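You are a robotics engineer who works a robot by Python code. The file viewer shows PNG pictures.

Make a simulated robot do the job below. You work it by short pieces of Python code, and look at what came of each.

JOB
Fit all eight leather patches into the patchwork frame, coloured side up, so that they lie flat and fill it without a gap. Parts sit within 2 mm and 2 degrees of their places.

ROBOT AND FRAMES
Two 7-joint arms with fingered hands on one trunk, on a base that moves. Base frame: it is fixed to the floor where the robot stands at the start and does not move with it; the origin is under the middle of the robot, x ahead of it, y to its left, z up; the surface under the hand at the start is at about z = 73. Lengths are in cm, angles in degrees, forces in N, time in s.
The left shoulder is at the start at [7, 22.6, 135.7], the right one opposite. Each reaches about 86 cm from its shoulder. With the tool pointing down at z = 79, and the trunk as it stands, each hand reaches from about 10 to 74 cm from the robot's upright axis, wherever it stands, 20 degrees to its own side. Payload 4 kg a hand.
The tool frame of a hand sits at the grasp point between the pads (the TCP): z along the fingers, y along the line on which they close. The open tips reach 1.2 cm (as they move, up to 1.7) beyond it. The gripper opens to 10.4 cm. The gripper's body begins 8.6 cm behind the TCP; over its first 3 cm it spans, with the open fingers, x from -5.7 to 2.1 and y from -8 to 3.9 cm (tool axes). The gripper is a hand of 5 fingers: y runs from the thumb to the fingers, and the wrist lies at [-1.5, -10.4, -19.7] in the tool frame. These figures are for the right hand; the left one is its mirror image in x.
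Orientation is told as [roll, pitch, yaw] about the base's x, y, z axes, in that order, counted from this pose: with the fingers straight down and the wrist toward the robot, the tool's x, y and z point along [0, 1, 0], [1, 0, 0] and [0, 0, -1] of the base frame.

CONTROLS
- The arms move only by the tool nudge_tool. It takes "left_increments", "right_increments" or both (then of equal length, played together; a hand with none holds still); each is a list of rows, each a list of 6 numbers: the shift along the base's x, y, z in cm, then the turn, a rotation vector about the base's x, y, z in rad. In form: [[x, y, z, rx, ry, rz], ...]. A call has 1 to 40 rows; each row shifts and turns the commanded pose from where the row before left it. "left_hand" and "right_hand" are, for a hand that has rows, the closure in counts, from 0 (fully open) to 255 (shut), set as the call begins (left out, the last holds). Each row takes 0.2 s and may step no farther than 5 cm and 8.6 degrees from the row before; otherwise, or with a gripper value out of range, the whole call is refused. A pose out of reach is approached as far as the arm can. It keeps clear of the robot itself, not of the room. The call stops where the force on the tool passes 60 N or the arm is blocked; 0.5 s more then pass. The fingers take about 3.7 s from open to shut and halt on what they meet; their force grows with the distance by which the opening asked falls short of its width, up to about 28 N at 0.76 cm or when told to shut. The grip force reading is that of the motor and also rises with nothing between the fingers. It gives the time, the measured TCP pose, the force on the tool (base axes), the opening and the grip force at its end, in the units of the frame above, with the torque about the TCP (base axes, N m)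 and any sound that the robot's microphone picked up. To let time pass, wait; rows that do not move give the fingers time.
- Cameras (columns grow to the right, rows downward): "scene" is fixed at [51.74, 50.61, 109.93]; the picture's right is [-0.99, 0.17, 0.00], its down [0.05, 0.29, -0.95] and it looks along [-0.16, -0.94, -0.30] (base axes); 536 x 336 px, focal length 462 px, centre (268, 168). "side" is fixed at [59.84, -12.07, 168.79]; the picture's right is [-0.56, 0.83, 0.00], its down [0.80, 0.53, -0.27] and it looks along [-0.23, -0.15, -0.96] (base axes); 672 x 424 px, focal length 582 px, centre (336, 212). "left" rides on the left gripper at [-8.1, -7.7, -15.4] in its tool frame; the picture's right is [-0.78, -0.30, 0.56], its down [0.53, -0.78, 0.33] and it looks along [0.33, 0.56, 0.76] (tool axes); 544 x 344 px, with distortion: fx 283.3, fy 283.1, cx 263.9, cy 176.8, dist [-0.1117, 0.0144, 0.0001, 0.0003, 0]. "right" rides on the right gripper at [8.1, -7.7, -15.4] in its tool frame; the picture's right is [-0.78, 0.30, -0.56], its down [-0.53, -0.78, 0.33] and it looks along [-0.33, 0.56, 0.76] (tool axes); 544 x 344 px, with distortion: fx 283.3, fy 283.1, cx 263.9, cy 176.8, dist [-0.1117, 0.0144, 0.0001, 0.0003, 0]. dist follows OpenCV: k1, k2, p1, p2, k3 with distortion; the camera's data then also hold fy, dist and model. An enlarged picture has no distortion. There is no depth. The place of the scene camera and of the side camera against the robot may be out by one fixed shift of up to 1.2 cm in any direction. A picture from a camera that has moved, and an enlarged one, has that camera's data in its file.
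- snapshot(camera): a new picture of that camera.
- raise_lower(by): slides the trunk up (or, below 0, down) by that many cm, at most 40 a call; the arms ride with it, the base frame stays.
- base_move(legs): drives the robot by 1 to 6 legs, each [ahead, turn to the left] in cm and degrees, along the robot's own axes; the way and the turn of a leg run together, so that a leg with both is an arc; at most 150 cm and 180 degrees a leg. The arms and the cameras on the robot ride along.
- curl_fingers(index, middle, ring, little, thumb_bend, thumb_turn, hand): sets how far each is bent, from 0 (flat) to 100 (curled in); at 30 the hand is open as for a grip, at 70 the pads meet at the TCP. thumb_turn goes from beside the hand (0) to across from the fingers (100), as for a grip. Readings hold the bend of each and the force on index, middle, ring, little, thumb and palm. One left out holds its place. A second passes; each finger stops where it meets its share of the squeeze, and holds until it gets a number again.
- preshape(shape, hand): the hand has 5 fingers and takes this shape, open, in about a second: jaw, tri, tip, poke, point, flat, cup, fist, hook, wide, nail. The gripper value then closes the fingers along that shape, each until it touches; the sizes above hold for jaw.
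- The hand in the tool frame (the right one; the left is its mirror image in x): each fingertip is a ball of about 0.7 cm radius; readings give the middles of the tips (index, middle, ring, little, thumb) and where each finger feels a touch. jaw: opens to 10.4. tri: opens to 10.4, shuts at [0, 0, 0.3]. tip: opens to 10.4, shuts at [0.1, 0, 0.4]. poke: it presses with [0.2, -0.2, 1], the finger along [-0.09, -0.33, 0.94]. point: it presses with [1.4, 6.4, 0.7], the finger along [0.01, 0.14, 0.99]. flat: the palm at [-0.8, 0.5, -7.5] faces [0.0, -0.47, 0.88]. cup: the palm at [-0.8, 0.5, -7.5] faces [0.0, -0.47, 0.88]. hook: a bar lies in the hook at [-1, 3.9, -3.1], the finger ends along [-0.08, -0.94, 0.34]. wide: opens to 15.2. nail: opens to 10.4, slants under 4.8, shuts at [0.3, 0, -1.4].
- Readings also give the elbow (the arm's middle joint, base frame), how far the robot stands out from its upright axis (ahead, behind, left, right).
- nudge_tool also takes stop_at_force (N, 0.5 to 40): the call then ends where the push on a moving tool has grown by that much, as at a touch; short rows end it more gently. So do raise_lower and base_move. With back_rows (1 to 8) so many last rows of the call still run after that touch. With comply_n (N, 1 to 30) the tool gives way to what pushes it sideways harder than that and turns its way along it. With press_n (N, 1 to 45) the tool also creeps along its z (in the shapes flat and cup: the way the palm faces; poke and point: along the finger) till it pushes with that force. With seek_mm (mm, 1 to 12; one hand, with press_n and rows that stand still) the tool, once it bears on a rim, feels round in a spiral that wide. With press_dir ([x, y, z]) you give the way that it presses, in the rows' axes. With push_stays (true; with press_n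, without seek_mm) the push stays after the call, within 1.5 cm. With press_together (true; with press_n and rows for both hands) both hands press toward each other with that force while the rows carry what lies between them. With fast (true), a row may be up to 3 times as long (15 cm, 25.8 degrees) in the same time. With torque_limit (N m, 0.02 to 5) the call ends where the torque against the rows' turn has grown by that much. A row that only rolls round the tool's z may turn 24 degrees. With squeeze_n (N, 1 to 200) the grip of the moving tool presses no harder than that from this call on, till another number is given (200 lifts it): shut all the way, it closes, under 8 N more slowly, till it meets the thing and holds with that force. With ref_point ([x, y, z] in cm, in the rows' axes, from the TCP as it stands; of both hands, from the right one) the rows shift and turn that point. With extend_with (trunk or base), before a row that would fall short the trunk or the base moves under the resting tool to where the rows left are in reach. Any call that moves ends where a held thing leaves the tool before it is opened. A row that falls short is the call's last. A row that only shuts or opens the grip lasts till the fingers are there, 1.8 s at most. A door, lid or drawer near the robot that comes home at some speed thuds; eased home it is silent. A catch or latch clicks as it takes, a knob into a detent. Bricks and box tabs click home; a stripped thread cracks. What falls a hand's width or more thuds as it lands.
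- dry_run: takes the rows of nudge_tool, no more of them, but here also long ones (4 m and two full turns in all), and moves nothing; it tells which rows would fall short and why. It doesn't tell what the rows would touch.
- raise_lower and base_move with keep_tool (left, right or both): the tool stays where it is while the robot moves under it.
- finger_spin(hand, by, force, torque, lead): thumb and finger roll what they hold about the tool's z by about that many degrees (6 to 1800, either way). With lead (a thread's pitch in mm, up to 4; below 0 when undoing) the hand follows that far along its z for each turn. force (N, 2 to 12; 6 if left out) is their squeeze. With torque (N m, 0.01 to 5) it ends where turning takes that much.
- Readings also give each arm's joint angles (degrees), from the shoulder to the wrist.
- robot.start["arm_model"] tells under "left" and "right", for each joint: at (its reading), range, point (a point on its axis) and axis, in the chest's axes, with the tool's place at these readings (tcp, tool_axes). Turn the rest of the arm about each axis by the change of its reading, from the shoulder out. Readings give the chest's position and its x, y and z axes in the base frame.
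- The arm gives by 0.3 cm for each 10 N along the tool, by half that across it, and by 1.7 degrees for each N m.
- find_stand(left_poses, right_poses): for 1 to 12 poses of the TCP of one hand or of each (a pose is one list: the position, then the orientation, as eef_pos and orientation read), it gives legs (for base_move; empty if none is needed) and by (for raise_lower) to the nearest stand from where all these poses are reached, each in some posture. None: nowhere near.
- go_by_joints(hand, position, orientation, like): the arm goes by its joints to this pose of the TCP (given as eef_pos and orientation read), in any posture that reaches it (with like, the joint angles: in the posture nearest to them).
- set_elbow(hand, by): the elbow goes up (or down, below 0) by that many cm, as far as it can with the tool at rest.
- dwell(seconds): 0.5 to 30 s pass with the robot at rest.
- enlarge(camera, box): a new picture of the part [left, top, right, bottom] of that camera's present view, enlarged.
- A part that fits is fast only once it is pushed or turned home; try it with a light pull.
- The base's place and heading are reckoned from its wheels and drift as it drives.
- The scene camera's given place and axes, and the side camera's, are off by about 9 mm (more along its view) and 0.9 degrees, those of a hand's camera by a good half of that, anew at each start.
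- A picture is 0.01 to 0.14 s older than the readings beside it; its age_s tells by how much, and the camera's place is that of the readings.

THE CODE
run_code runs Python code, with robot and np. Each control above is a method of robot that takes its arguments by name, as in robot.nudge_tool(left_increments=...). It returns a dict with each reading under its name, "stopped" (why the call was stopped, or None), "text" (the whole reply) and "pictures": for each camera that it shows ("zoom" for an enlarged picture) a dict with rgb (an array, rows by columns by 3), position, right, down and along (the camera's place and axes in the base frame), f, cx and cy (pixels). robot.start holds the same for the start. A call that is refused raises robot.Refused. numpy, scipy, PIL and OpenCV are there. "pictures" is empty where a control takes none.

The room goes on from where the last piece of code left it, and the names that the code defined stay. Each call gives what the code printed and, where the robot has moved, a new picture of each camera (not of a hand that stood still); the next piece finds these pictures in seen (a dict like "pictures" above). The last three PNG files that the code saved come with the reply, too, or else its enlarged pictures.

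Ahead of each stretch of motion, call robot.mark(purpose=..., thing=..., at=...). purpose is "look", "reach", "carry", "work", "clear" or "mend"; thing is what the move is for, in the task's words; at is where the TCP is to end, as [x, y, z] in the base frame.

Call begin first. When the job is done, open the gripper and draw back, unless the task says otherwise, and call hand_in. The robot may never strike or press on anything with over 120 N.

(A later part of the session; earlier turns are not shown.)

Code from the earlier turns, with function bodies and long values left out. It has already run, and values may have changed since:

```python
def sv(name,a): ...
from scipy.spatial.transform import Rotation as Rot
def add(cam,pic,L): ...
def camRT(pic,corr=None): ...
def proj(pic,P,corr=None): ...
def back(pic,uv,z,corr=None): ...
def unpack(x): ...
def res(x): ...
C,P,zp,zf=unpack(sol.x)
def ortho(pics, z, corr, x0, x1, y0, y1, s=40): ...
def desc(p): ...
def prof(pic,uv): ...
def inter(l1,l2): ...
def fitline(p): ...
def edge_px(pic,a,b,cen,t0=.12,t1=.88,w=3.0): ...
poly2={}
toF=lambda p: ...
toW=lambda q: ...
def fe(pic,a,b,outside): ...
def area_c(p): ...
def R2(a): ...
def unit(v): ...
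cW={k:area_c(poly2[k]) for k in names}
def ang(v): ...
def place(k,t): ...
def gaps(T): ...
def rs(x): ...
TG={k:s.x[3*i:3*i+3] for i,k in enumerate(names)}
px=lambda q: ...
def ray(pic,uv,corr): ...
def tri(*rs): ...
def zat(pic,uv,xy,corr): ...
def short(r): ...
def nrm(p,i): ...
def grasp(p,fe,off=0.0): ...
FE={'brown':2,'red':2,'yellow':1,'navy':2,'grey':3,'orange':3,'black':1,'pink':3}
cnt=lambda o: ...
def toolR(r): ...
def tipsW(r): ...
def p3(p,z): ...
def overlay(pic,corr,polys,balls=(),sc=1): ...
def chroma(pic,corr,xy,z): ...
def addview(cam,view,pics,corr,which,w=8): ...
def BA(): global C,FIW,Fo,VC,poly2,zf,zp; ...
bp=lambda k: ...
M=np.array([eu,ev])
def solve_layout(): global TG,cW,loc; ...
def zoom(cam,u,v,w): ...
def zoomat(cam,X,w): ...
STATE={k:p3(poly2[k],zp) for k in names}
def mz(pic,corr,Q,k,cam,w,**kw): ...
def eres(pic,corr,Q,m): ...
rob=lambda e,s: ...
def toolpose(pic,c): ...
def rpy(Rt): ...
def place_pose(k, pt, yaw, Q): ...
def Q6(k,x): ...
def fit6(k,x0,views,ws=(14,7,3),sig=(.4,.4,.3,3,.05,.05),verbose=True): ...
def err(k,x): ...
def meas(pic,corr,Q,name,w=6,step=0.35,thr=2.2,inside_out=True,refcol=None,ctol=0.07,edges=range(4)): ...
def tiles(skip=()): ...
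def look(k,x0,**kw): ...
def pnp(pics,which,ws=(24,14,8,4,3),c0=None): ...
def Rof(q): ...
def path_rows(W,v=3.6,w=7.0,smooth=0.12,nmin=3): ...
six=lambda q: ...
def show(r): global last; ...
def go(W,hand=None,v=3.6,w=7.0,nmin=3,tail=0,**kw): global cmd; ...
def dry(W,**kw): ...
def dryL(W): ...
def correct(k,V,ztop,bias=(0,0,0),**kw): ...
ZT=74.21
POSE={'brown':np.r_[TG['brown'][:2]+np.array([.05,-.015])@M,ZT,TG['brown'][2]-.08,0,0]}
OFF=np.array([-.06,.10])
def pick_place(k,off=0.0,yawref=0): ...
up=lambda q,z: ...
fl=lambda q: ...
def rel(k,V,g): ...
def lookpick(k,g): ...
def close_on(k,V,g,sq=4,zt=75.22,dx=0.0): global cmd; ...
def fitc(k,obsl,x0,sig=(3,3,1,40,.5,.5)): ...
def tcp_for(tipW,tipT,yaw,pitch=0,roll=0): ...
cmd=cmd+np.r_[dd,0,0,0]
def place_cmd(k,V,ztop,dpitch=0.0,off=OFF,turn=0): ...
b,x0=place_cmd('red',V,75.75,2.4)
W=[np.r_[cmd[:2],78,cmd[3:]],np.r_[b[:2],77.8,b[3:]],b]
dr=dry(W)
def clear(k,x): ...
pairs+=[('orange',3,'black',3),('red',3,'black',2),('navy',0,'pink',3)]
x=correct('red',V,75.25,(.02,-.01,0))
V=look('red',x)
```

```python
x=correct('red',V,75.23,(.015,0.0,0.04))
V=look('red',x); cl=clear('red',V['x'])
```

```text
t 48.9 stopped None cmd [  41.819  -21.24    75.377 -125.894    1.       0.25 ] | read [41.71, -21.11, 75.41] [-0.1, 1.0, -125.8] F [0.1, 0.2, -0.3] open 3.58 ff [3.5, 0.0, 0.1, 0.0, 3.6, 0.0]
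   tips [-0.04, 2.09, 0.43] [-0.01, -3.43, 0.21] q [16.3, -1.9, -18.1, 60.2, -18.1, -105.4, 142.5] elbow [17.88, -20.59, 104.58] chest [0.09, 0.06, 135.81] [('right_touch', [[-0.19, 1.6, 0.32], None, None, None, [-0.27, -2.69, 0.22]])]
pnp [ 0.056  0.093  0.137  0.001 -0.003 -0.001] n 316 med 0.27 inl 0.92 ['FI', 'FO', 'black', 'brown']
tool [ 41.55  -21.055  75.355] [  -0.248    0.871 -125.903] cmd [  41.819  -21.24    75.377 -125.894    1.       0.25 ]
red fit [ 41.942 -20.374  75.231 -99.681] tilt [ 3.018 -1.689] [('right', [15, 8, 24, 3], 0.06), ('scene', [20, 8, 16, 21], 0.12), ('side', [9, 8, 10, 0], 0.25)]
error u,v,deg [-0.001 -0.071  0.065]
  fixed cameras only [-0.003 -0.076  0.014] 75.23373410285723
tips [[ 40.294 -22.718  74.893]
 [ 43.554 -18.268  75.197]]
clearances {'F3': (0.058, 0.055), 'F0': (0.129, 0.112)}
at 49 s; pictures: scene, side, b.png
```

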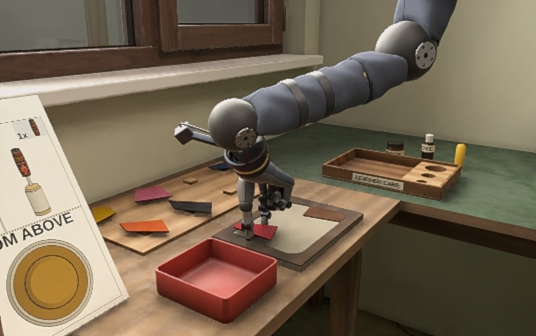

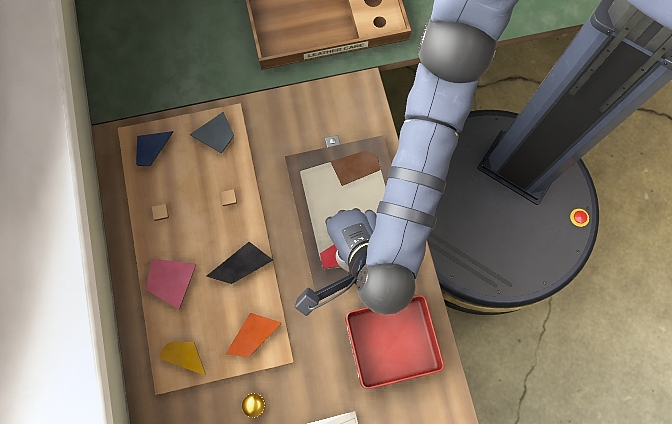

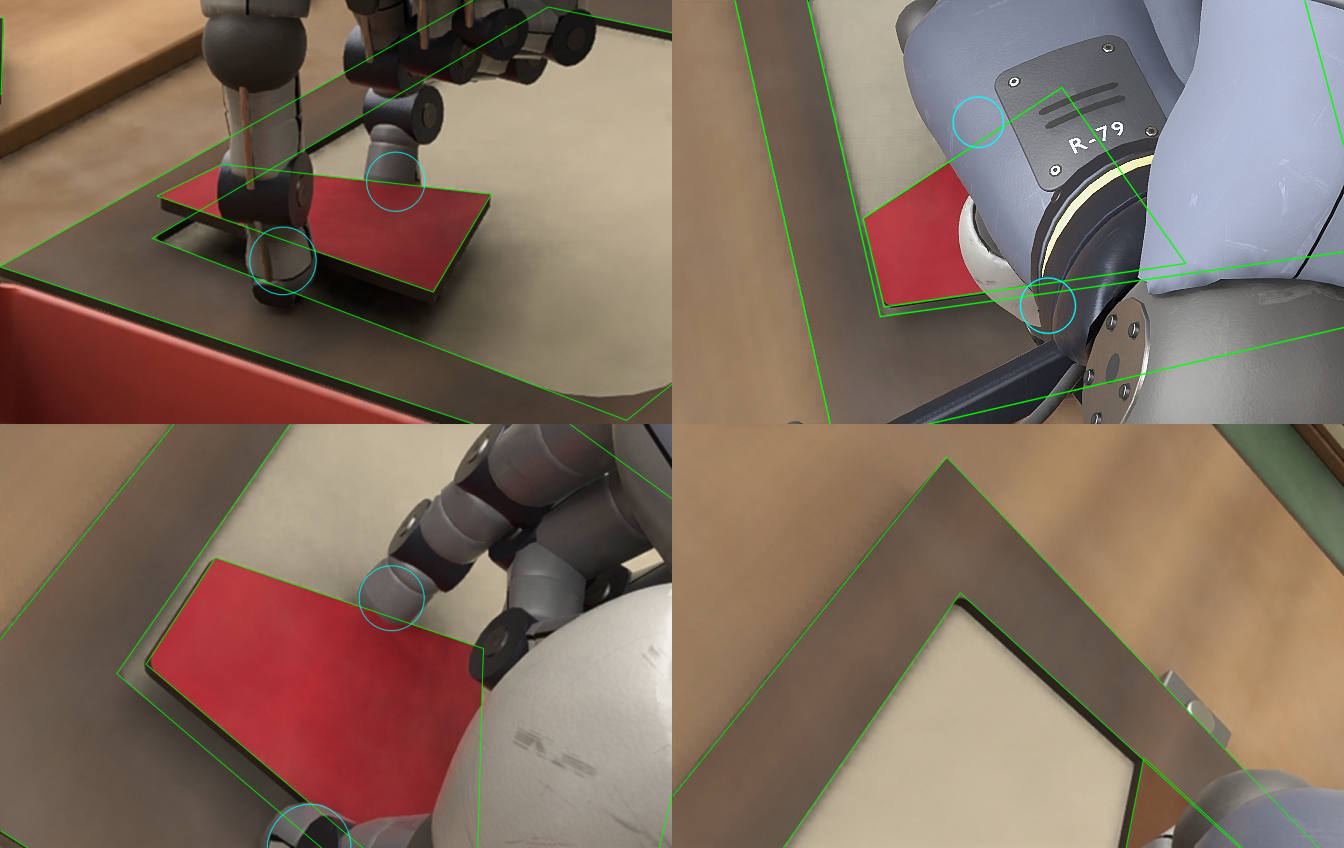

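```python
x=correct('red',V,75.23,(.0,-0.005,0.06))
V=look('red',x); cl=clear('red',V['x'])
```

```text
t 49.8 stopped None cmd [  41.867  -21.287   75.376 -125.899    1.       0.25 ] | read [41.92, -21.17, 75.53] [-0.1, 1.0, -125.8] F [-0.2, -0.2, 0.0] open 3.58 ff [3.5, 0.0, 0.0, 0.0, 3.6, 0.0]
   tips [-0.04, 2.09, 0.43] [-0.01, -3.43, 0.21] q [16.4, -1.8, -18.0, 60.3, -18.1, -105.4, 142.4] elbow [18.24, -20.65, 104.64] chest [0.09, 0.06, 135.81] [('right_touch', [[-0.24, 1.6, 0.39], None, None, None, [-0.16, -2.77, 0.32]])]
pnp [ 0.063  0.068  0.07   0.002 -0.004 -0.001] n 262 med 0.3 inl 0.97 ['FI', 'FO', 'black', 'brown']
tool [ 41.673 -21.15   75.46 ] [  -0.269    0.954 -125.897] cmd [  41.867  -21.287   75.376 -125.899    1.       0.25 ]
red fit [ 42.063 -20.473  75.318 -99.689] tilt [ 3.022 -1.71 ] [('right', [15, 8, 23, 3], 0.12), ('scene', [20, 8, 17, 21], 0.21), ('side', [9, 8, 10, 0], 0.18)]
error u,v,deg [-0.012  0.085  0.057]
  fixed cameras only [-0.019  0.082  0.006] 75.31960195110221
tips [[ 40.418 -22.813  74.996]
 [ 43.677 -18.363  75.307]]
clearances {'F3': (0.033, 0.031), 'F0': (-0.027, -0.044)}
at 50 s; pictures: scene, side, b.png
```

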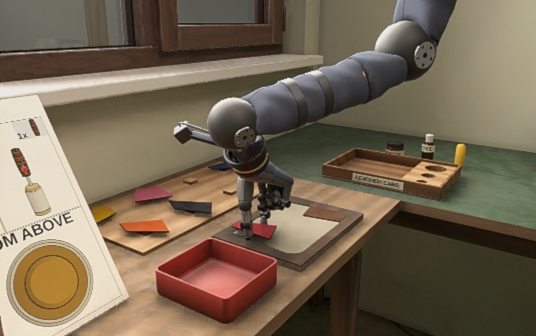

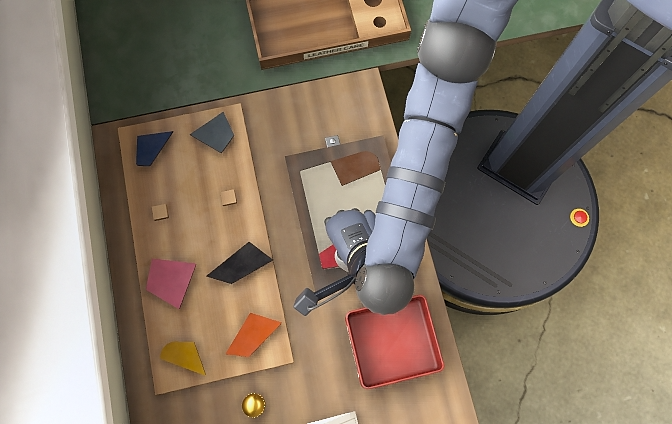

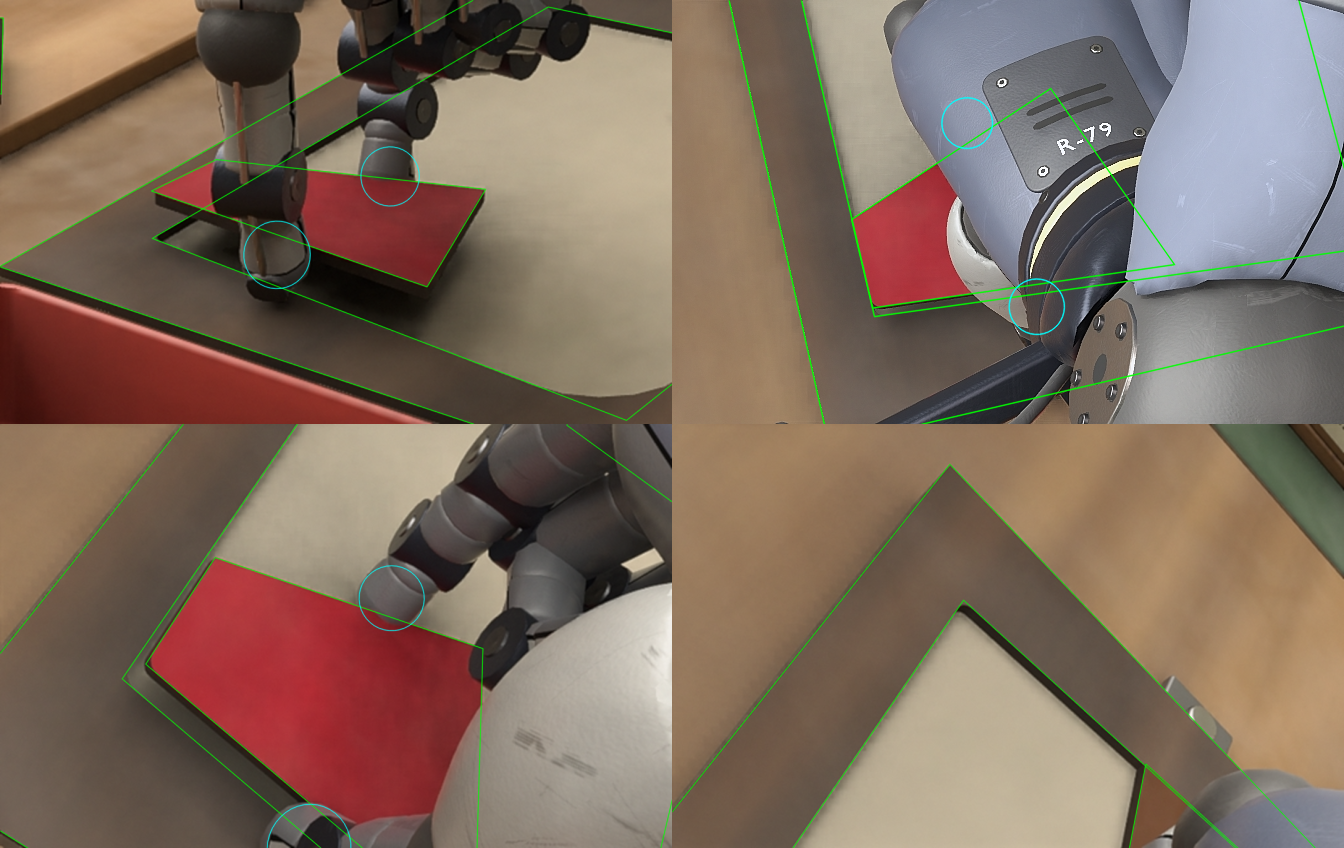

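```python
x=correct('red',V,75.24,(.005,0.02,0.057))
V=look('red',x); cl=clear('red',V['x'])
def release(k,V,o):
    global POSE
    robot.mark(purpose='clear',thing=k+' leather patch',at=fl(cmd))
    r=robot.nudge_tool(right_increments=[[0.]*6],right_hand=cnt(o)); show(r)
    V2=look(k,np.r_[V['x'][:2],ZT+.03,V['x'][3],0,0]); clear(k,V2['x']); print('shift in the fall',err(k,V2['x'])-err(k,V['x']))
    POSE[k]=V2['x']; STATE[k]=Q6(k,V2['x']); return V2
m=np.array(list(cl.values()))
if m.min()>0.02 and m.max()<0.1: V=release('red',V,5.8)
```

```text
t 50.7 stopped None cmd [  41.808  -21.255   75.298 -125.899    1.       0.25 ] | read [41.99, -21.2, 75.49] [-0.1, 1.0, -125.9] F [0.7, 0.0, -0.3] open 3.58 ff [3.6, 0.0, 0.0, 0.0, 3.4, 0.0]
   tips [-0.04, 2.09, 0.43] [-0.01, -3.43, 0.21] q [16.5, -1.8, -18.0, 59.9, -18.1, -105.2, 142.5] elbow [18.04, -20.57, 104.77] chest [0.09, 0.06, 135.81] [('right_touch', [[-0.14, 1.57, 0.46], None, None, None, [-0.2, -2.82, 0.28]])]
pnp [ 0.161  0.236  0.165 -0.    -0.003 -0.003] n 300 med 0.27 inl 0.94 ['FI', 'FO', 'black', 'brown']
tool [ 41.634 -21.176  75.293] [  -0.248    0.813 -125.907] cmd [  41.808  -21.255   75.298 -125.899    1.       0.25 ]
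red fit [ 42.023 -20.494  75.172 -99.635] tilt [ 3.004 -1.675] [('right', [15, 8, 22, 3], 0.11), ('scene', [20, 8, 17, 21], 0.09), ('side', [9, 8, 10, 0], 0.25)]
error u,v,deg [0.031 0.07  0.111]
  fixed cameras only [0.03  0.062 0.046] 75.17698656758051
tips [[ 40.378 -22.839  74.834]
 [ 43.638 -18.389  75.132]]
clearances {'F3': (0.081, 0.072), 'F0': (-0.011, -0.03)}
at 51 s; pictures: scene, side, b.png
```

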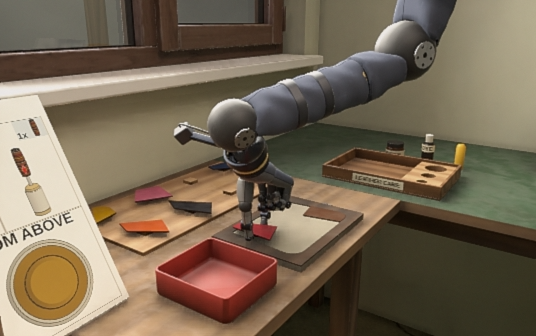

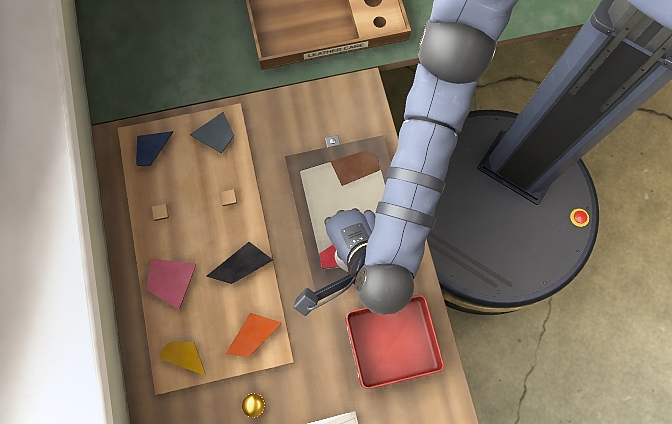

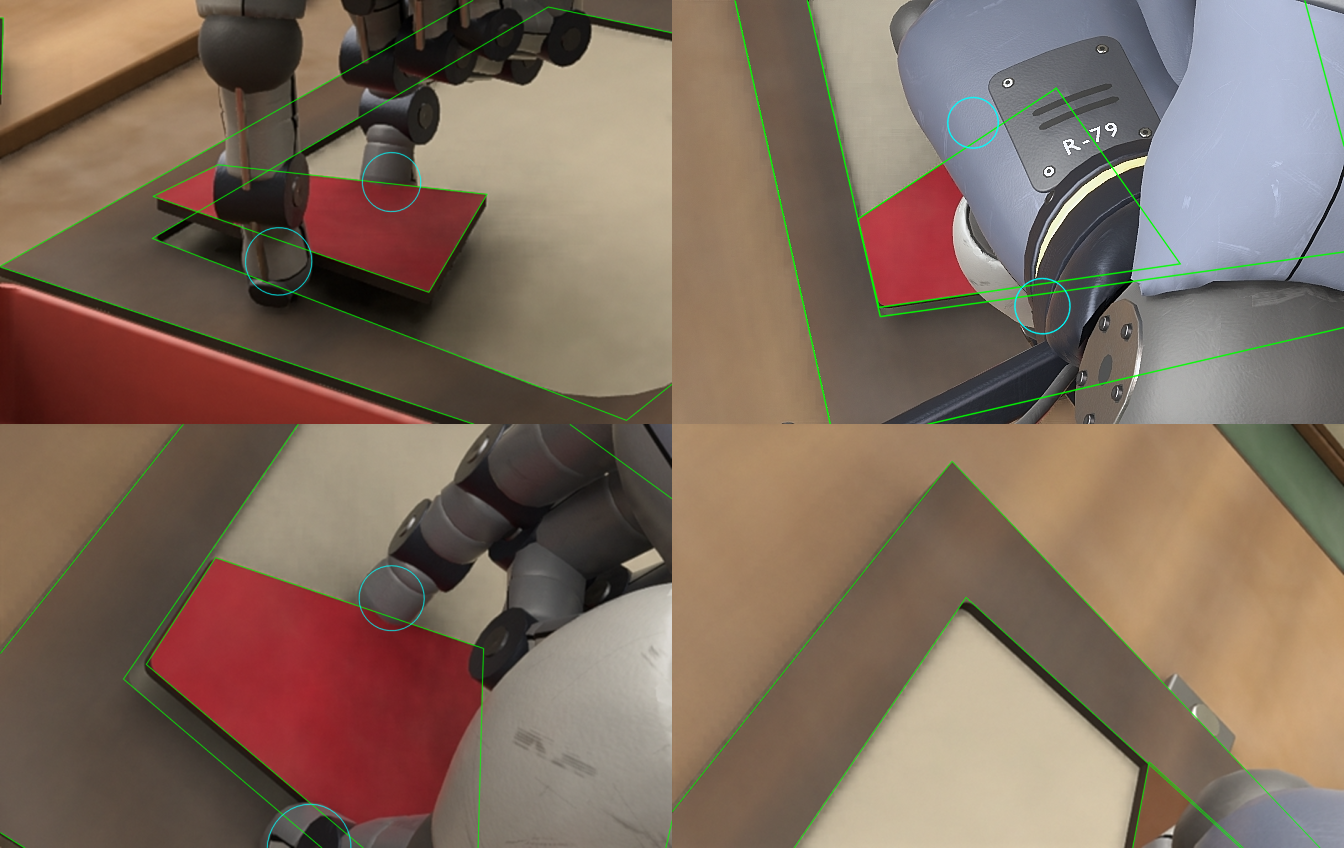

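```python
r=go([cmd+np.r_[np.array([-.015,-.045])@M,.03,0,0,0]],v=1.2,tail=5)
V=look('red',V['x']); cl=clear('red',V['x'])
m=np.array(list(cl.values()))
if m.min()>0.015 and m.max()<0.11: V=release('red',V,5.8)
```

```text
t 52.6 stopped None cmd [  41.785  -21.213   75.328 -125.899    1.       0.25 ] | read [41.81, -21.21, 75.41] [-0.1, 1.0, -125.8] F [-0.5, -1.3, 0.2] open 3.58 ff [3.5, 0.1, 0.0, 0.0, 3.6, 0.0]
   tips [-0.04, 2.09, 0.43] [-0.01, -3.43, 0.21] q [16.3, -1.8, -18.0, 60.1, -18.1, -105.2, 142.5] elbow [18.45, -20.63, 104.47] chest [0.08, 0.06, 135.81] [('right_mean force', [-0.19, 0.14, -0.18]), ('right_touch', [[-0.18, 1.6, 0.41], None, None, None, [-0.22, -2.84, 0.24]])]
pnp [ 0.086  0.219  0.105  0.001 -0.003 -0.001] n 310 med 0.28 inl 0.95 ['FI', 'FO', 'black', 'brown']
tool [ 41.568 -21.132  75.307] [  -0.248    0.865 -125.907] cmd [  41.785  -21.213   75.328 -125.899    1.       0.25 ]
red fit [ 41.96  -20.452  75.184 -99.657] tilt [ 3.026 -1.72 ] [('right', [15, 8, 24, 3], 0.07), ('scene', [20, 8, 16, 21], 0.12), ('side', [9, 8, 10, 0], 0.31)]
error u,v,deg [ 0.043 -0.004  0.089]
  fixed cameras only [ 0.042 -0.01   0.024] 75.18758743399961
tips [[ 40.312 -22.795  74.845]
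 [ 43.572 -18.345  75.148]]
clearances {'F3': (0.098, 0.091), 'F0': (0.063, 0.045)}
t 54.0 stopped None cmd [  41.785  -21.213   75.328 -125.899    1.       0.25 ] | read [41.81, -21.21, 75.42] [-0.1, 1.0, -125.8] F [1.1, -0.2, -0.1] open 6.12 ff [0.1, 0.0, 0.1, 0.0, 0.0, 0.1]
   tips [-0.06, 3.58, 0.45] [-0.07, -3.68, 0.27] q [16.3, -1.8, -18.0, 60.1, -18.1, -105.2, 142.5] elbow [18.45, -20.63, 104.47] chest [0.08, 0.06, 135.81] [('right_mean force', [0.0, 0.16, -0.07])]
pnp [ 0.09   0.227  0.104  0.001 -0.003 -0.001] n 316 med 0.22 inl 0.93 ['FI', 'FO', 'black', 'brown']
tool [ 41.567 -21.13   75.305] [  -0.23     0.853 -125.903] cmd [  41.785  -21.213   75.328 -125.899    1.       0.25 ]
red fit [ 41.967 -20.429  74.212 -99.311] tilt [-0.011  0.001] [('right', [16, 8, 25, 10], 0.11), ('scene', [23, 7, 17, 22], 0.05), ('side', [10, 8, 11, 0], 0.38)]
error u,v,deg [ 0.021 -0.015  0.435]
  fixed cameras only [ 0.022 -0.022  0.334] 74.2161960029048
tips [[ 39.422 -23.988  74.802]
 [ 43.67  -18.105  75.091]]
clearances {'F3': (0.104, 0.047), 'F0': (0.084, 0.05)}
shift in the fall [-0.022 -0.011  0.346]
at 54 s; pictures: scene, right, side, b.png
```

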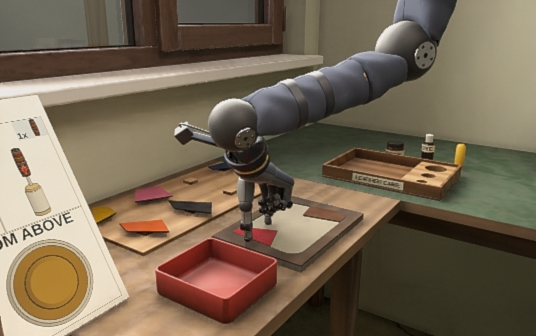

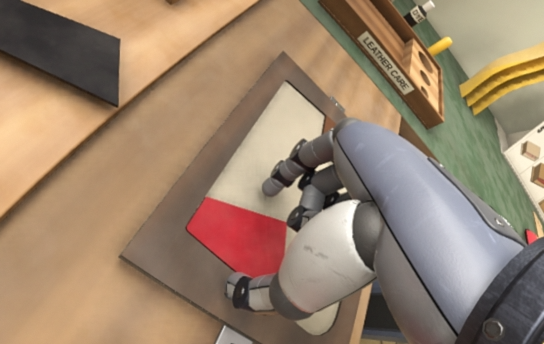

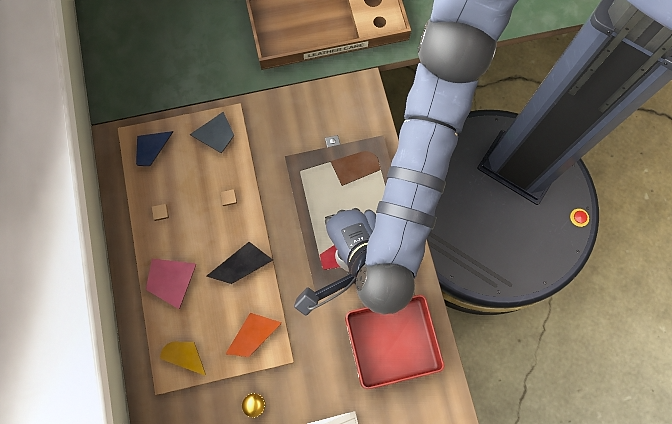

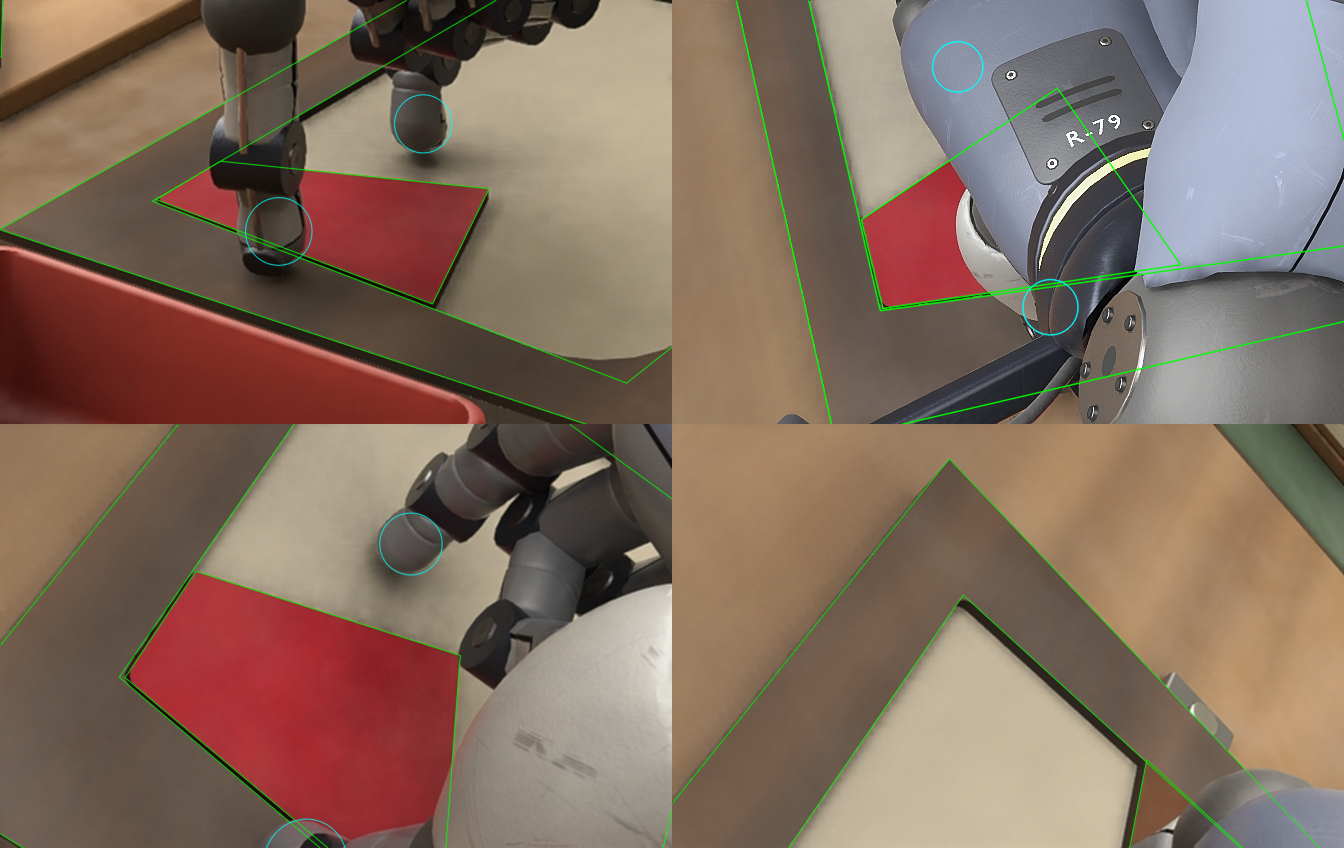

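```python
ZG=75.09
def pick_place(k,off=0.0):
    g=grasp(poly2[k],FE[k],off); y=np.array([np.cos(np.radians(g['yaw'])),np.sin(np.radians(g['yaw']))])
    pt=g['mid']+.08*y; xy,yw=place_pose(k,pt,g['yaw'],poly2[k])
    return g,np.r_[pt,ZG+.06,g['yaw'],-1.0,0],np.r_[xy-OFF,75.85,yw,-1.0,0]
up=lambda q,z:np.r_[q[:2],z,q[3:]]
import io,contextlib
for dz in (13,10):
    D=np.array([0,0,dz,0,0,0]); W=[up(cmd,78+dz)]
    for k,o in (('grey',0),('navy',-.7),('orange',0)):
        g,a,b=pick_place(k,o); W+=[up(a,78)+D,a+D,up(b,78)+D,b+D]
    g,a,b=pick_place('yellow'); W+=[up(a,78)+D,a+D]
    print(dz,dryL(W))
for dz in (3,0,-3,-6):
    g,a,b=pick_place('yellow'); D=np.array([0,0,dz,0,0,0])
    print('yellow place',dz,dryL([np.r_[52,-24,84,20,0,0],up(b,78)+D,b+D]))
```

```text
13 (16, ["right hand would fall short: row 1, 2 (row 1: the arm would meet the robot's body; short by 8.3 cm and 0.0 degrees; another posture of the arm reaches the last pose; with extend_with the robot looks for a place from which the rows"])
10 (16, ["right hand would fall short: row 1, 2 (row 1: the arm would meet the robot's body; short by 5.3 cm and 0.0 degrees; another posture of the arm reaches the last pose; with extend_with the robot looks for a place from which the rows"])
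yellow place 3 (5, ['right hand would fall short: row 4, 5 (row 4: joint 6, 7 at its end (1 is at the shoulder); short by 2.6 cm and 26.0 degrees; another posture of the arm reaches the last pose; with extend_with the robot looks for a place from whic'])
yellow place 0 (5, ["right hand would fall short: row 4 (row 4: the arm would meet the robot's body; short by 1.3 cm and 12.0 degrees; another posture of the arm reaches the last pose; with extend_with the robot looks for a place from which the rows a"])
yellow place -3 (5, ['every row is in reach'])
yellow place -6 (5, ['every row is in reach'])
at 54 s; pictures: scene, side
```

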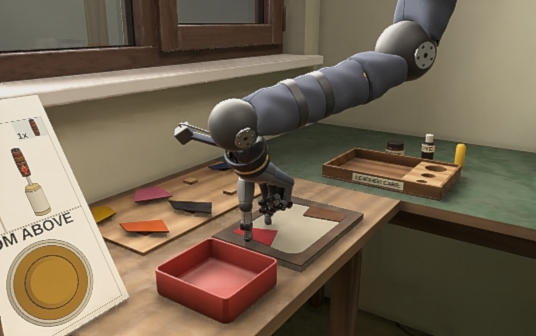

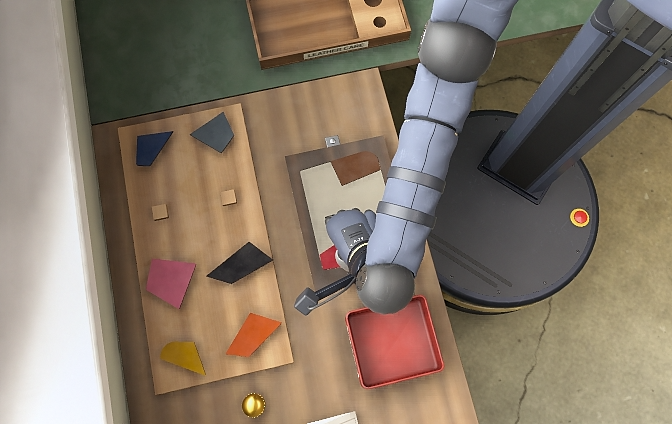

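```python
for dz in (13,10,7):
    D=np.array([0,0,dz,0,0,0]); W=[up(cmd,77.5)]
    for k,o in (('grey',0),('navy',-.7),('orange',0)):
        g,a,b=pick_place(k,o); W+=[up(a,78)+D,a+D,up(b,78)+D,b+D]
    g,a,b=pick_place('yellow'); W+=[up(a,78)+D,a+D]
    print(dz,dryL(W))
    g,a,b=pick_place('grey'); print(dry([up(cmd,77.5),up(a,77.5+dz)]))
```

```text
13 (16, ['every row is in reach'])
['every row is in reach']
10 (16, ['every row is in reach'])
['every row is in reach']
7 (16, ['right hand would fall short: row 16 (row 16: the arm is stretched; short by 1.8 cm and 0.0 degrees; the last pose is in reach with the trunk moved by -15.0 cm; with extend_with the robot looks for a place from which the rows are i'])
['every row is in reach']
at 54 s; pictures: scene, side
```

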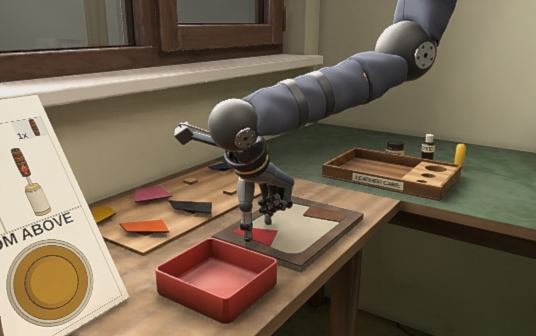

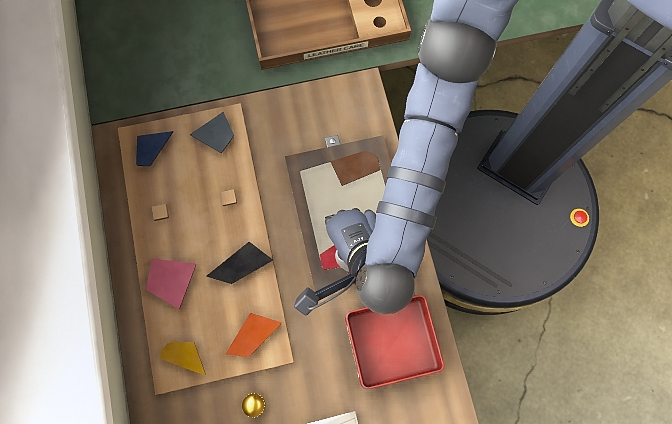

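```python
k='grey'; g,a,b=pick_place(k)
robot.mark(purpose='reach',thing='grey leather patch',at=fl(a))
r=go([up(cmd,77.5),up(a,90.0)],hand=cnt(g['w']+1.6))
if r['stopped'] is None and abs(r['right_eef_pos'][2]-90)<.5:
    r=robot.raise_lower(by=-12.5); cmd[2]-=12.5; show(r)
V=lookpick(k,g)
```

```text
t 57.6 stopped None cmd [ 36.81  -50.732  90.    -98.041  -1.      0.   ] | read [36.83, -50.7, 90.1] [-0.1, -0.8, -97.8] F [-0.4, 0.3, -0.5] open 7.01 ff [0.0, 0.0, 0.0, 0.1, 0.0, 0.1]
   tips [-0.02, 4.37, 0.37] [0.01, -4.37, 0.27] q [-6.9, 39.3, -1.1, 102.3, 1.9, -101.7, 101.8] elbow [6.04, -43.12, 110.37] chest [0.09, 0.04, 135.81] []
t 59.7 stopped None cmd [ 36.81  -50.732  77.5   -98.041  -1.      0.   ] | read [36.8, -50.71, 77.67] [-0.1, -0.9, -97.8] F [-0.1, -0.2, -0.1] open 7.01 ff [0.1, 0.1, 0.0, 0.0, 0.0, 0.1]
   tips [-0.02, 4.37, 0.37] [0.01, -4.37, 0.27] q [-6.9, 39.7, -1.4, 102.5, 2.3, -101.8, 102.2] elbow [5.95, -43.48, 97.62] chest [0.06, 0.1, 123.11] []
pnp [-0.034  0.091  0.048  0.001 -0.002 -0.002] n 280 med 0.08 inl 1.0 ['grey', 'navy']
tool [ 36.656 -50.684  77.553] [ -0.199  -0.891 -97.909] -cmd [-0.154  0.048  0.053]
grip mid in tool x,y 0.1596249430337106 -0.05359085375270405 z 77.5528443260598 yaw err 0.13189054360768182
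at 60 s; pictures: scene, right, left, side, b.png
```

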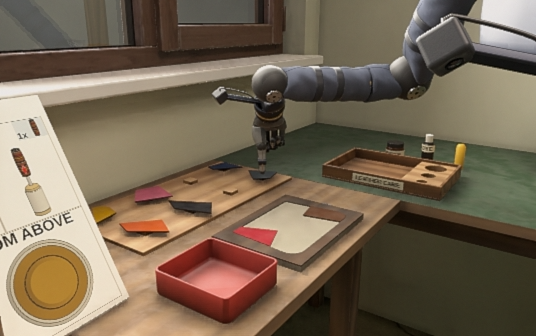

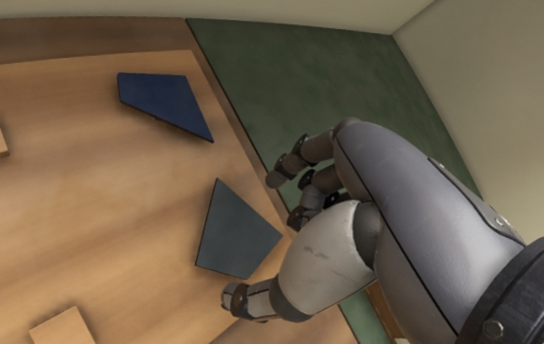

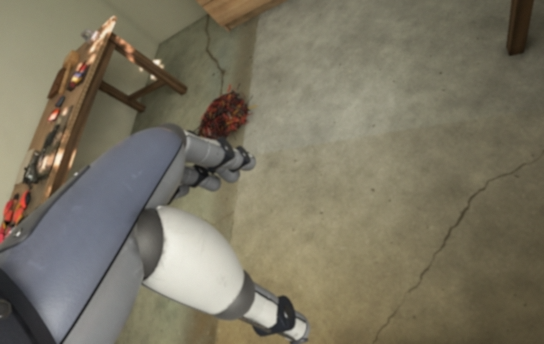

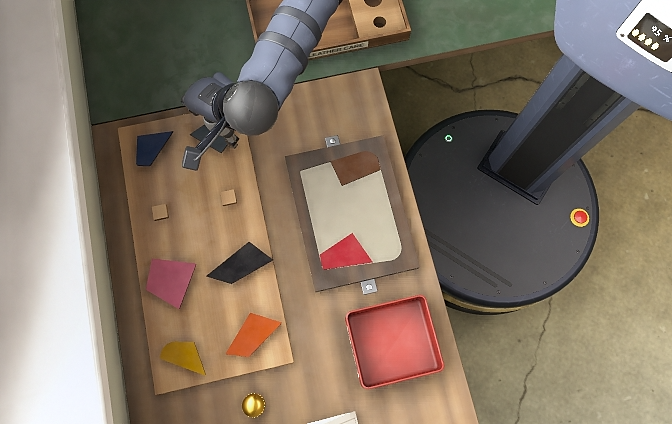

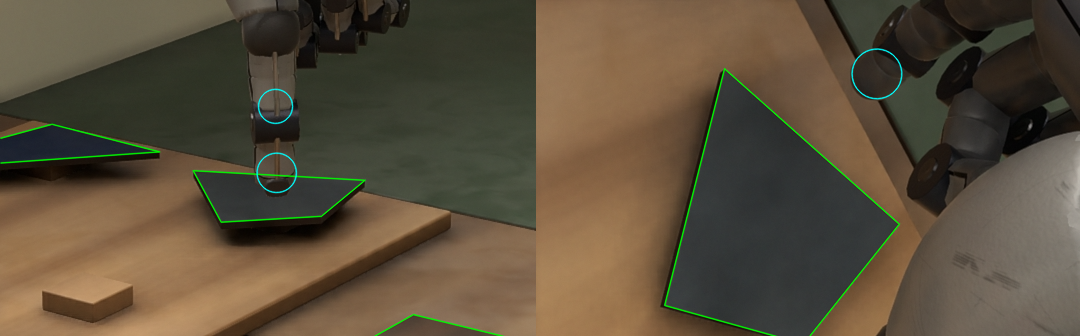

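```python
def remeasure(ks):
    for k in ks:
        x=POSE[k]; vs=[('scene',zoomat('scene',x[:3],90),C['scene']),('side',zoomat('side',x[:3],112),C['side'])]
        x=fit6(k,x,vs,ws=(6,4,3)); POSE[k]=x; STATE[k]=Q6(k,x); print('    error',err(k,x))
remeasure(['brown','red'])
def descend(k,V,g,zt=75.05):
    y=V['Rt'][:2,1]; dd=np.r_[g['mid']+.08*y-V['pt'][:2],zt-V['pt'][2],0,0,0]
    r=go([cmd+dd],v=3); return lookpick(k,g)
def close_on(k,V,g,sq=3,zt=75.06):
    global cmd
    y=V['Rt'][:2,1]; dd=np.r_[g['mid']+.08*y-V['pt'][:2],zt-V['pt'][2]]
    if np.linalg.norm(dd[:2])<0.2: dd[:2]=0
    if abs(dd[2])<0.05: dd[2]=0
    assert np.linalg.norm(dd)<0.7
    r=robot.nudge_tool(right_increments=[[*map(float,dd),0.,0.,0.]]+[[0.]*6]*6,right_hand=255,squeeze_n=sq); cmd=cmd+np.r_[dd,0,0,0]; show(r)
    V=look(k,np.r_[cW[k],zp,0,0,0],ws=(25,14,7,3),sig=(.5,.5,.2,6,.05,.05)); Qt=(Q6(k,V['x'])-V['pt'])@V['Rt']; print(Qt)
    V['ok']=min(r['right_finger forces'][0],r['right_finger forces'][4])>0.6*sq and 0.1<Qt[:,2].mean()<0.36
    print('ok',V['ok']); return V
V=descend(k,V,g); V=close_on(k,V,g)
```

```text
brown fit [  27.962  -27.352   74.213 -139.766] tilt [-0.043 -0.117] [('scene', [27, 17, 22, 6], 0.1), ('side', [27, 17, 22, 6], 0.06)]
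    error [ 0.062 -0.017  0.069]
red fit [ 41.954 -20.43   74.212 -99.248] tilt [-0.047  0.06 ] [('scene', [31, 8, 25, 21], 0.18), ('side', [31, 8, 25, 22], 0.18)]
    error [ 0.031 -0.024  0.498]
t 61.0 stopped None cmd [ 36.965 -50.78   74.997 -98.041  -1.      0.   ] | read [36.94, -50.74, 75.08] [-0.1, -1.0, -98.0] F [0.0, -1.0, 0.1] open 7.01 ff [0.1, 0.0, 0.1, 0.1, 0.0, 0.1]
   tips [-0.02, 4.37, 0.37] [0.01, -4.37, 0.27] q [-6.4, 38.1, -2.8, 98.2, 0.6, -98.0, 103.0] elbow [5.86, -42.53, 96.94] chest [0.09, 0.1, 123.11] []
pnp [-0.077  0.123  0.034  0.003 -0.001  0.   ] n 213 med 0.06 inl 0.98 ['grey', 'navy']
tool [ 36.824 -50.8    74.962] [ -0.226  -0.955 -97.898] -cmd [-0.141 -0.02  -0.035]
grip mid in tool x,y -0.02296539520581903 -0.14548894563988946 z 74.96176846414033 yaw err 0.14281495047241322
t 62.6 stopped None cmd [ 36.965 -50.78   75.095 -98.041  -1.      0.   ] | read [37.07, -50.79, 75.24] [-0.1, -1.0, -98.0] F [-0.2, -0.6, 0.6] open 5.17 ff [2.5, 0.0, 0.0, 0.0, 2.5, 0.0]
   tips [0.03, 3.1, 0.38] [-0.03, -3.67, 0.38] q [-6.3, 38.1, -2.8, 98.3, 0.7, -98.1, 102.9] elbow [5.86, -42.53, 96.94] chest [0.09, 0.11, 123.11] [('right_mean force', [-0.02, 0.2, -0.01]), ('right_touch', [[0.11, 2.44, 0.37], None, None, None, [0.08, -2.98, 0.35]])]
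pnp [ 0.087  0.062  0.142  0.    -0.002  0.001] n 76 med 0.03 inl 1.0 ['navy']
tool [ 36.83  -50.808  75.069] [ -0.167  -0.913 -97.821] cmd [ 36.965 -50.78   75.095 -98.041  -1.      0.   ]
grey fit [ 36.875 -50.77   74.819   0.587] tilt [ 0.083 -0.029] [('right', [4, 7, 24, 20], 0.22), ('scene', [18, 8, 24, 27], 0.15), ('side', [4, 5, 23, 18], 0.16)]
error u,v,deg [ 21.03   15.314 -64.673]
  fixed cameras only [ 21.019  15.312 -64.78 ] 74.8211810262108
tips [[ 36.436 -53.889  74.739]
 [ 37.298 -47.175  74.631]]
[[-3.748  1.813  0.294]
 [-1.901 -2.707  0.209]
 [ 1.998 -3.435  0.184]
 [ 3.27   3.031  0.293]]
ok True
at 63 s; pictures: scene, right, side, b.png
```

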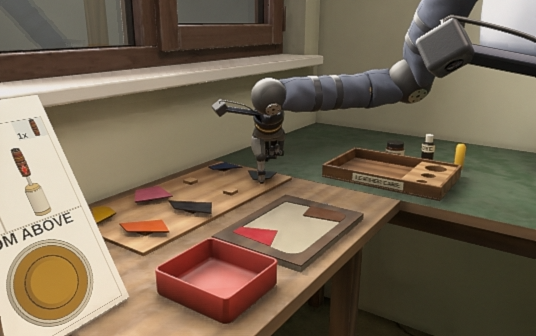

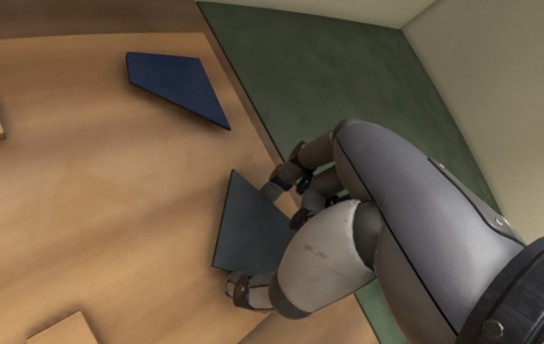

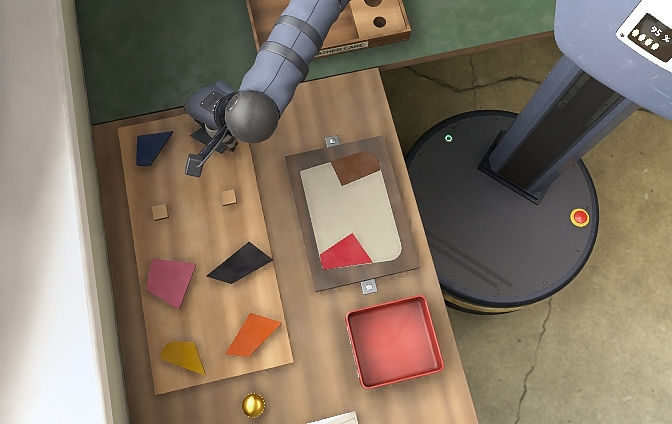

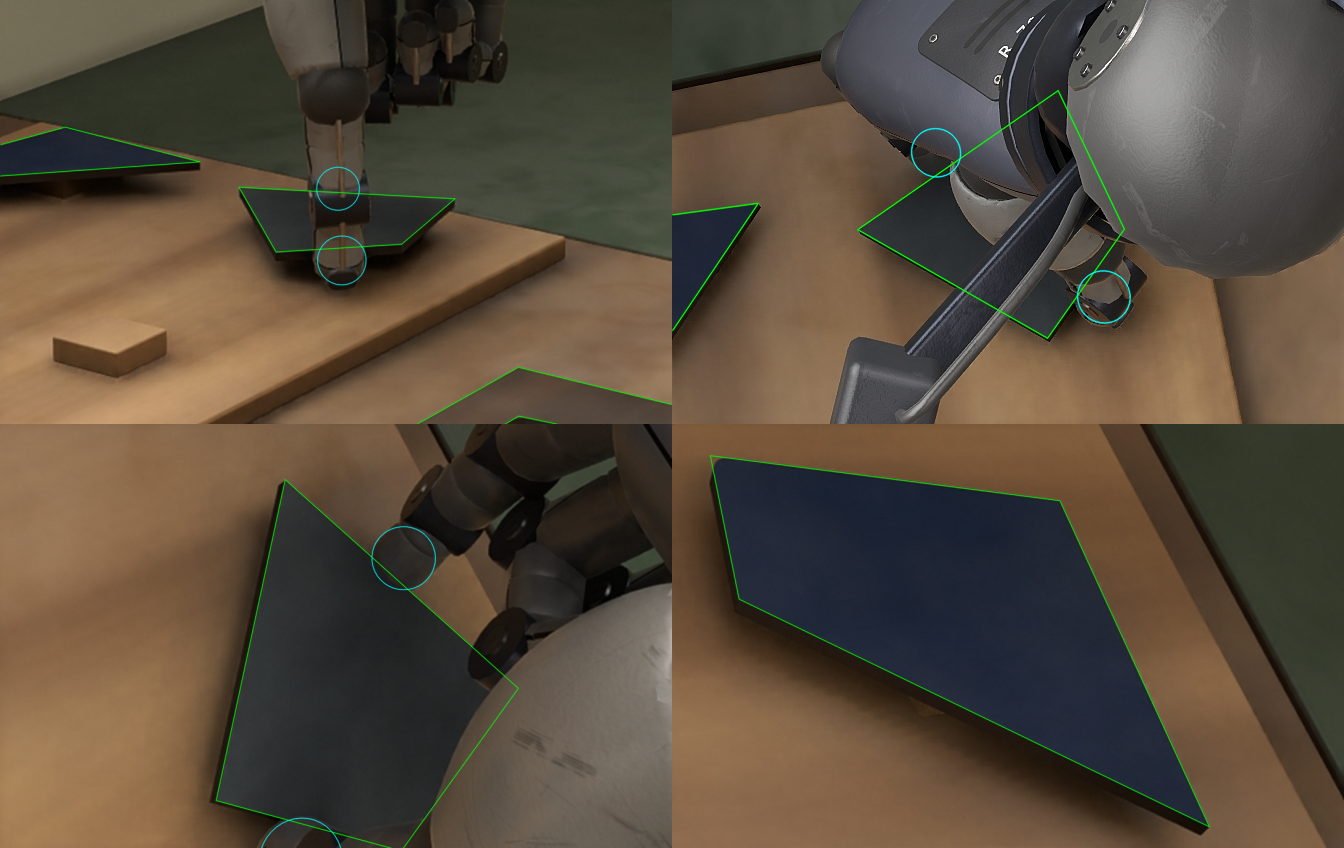

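```python
def carry(k,V,dpitch=0.0,off=np.array([-.12,.03]),ztop=75.65,turn=0):
    b,x0=place_cmd(k,V,ztop,dpitch,off,turn)
    W=[up(cmd,78),up(b,77.8),b]; dr=dry(W); print(dr); assert dr==['every row is in reach']
    robot.mark(purpose='carry',thing=k+' leather patch',at=fl(b))
    r=go(W,tail=2); STATE.pop(k,None); assert r['stopped'] is None
    V=look(k,x0,ws=(25,14,7,3)); print((Q6(k,V['x'])-V['pt'])@V['Rt']); clear(k,V['x']); return V
V=carry(k,V)
```

```text
['every row is in reach']
t 66.3 stopped None cmd [ 40.137 -25.031  75.9   -33.367  -1.      0.   ] | read [40.14, -25.03, 75.94] [-0.1, -1.0, -33.3] F [0.3, 1.2, 0.4] open 5.17 ff [2.4, 0.1, 0.1, 0.1, 2.3, 0.0]
   tips [0.03, 3.1, 0.38] [-0.03, -3.67, 0.38] q [-2.6, 37.0, -35.9, 118.3, -9.8, -84.1, 78.8] elbow [7.51, -41.36, 96.14] chest [0.09, 0.12, 123.13] [('right_mean force', [0.41, -0.04, 0.07]), ('right_touch', [[0.09, 2.49, 0.44], None, None, None, [0.13, -2.99, 0.3]])]
pnp [-0.019  0.142 -0.046  0.002 -0.003 -0.   ] n 645 med 0.15 inl 0.99 ['FI', 'FO', 'black', 'orange', 'pink', 'red']
tool [ 40.027 -24.974  75.842] [ -0.194  -1.162 -33.317] cmd [ 40.137 -25.031  75.9   -33.367  -1.      0.   ]
grey fit [ 40.079 -24.804  75.574  63.552] tilt [12.414  0.944] [('right', [11, 6, 12, 12], 1.56), ('scene', [6, 7, 9, 19], 1.36), ('side', [10, 7, 24, 25], 0.54)]
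error u,v,deg [-0.155 -0.039 -1.709]
  fixed cameras only [-0.164 -0.04  -2.145] 75.55517783261678
tips [[ 42.639 -26.657  75.525]
 [ 36.95  -22.989  75.388]]
[[-3.585  1.626  1.2  ]
 [-1.701 -2.762  0.18 ]
 [ 2.15  -3.32  -0.595]
 [ 3.307  3.119  0.2  ]]
clearances {'F0': (-0.026, 0.19), 'red': (0.038, -0.213)}
at 66 s; pictures: scene, right, side, b.png
```

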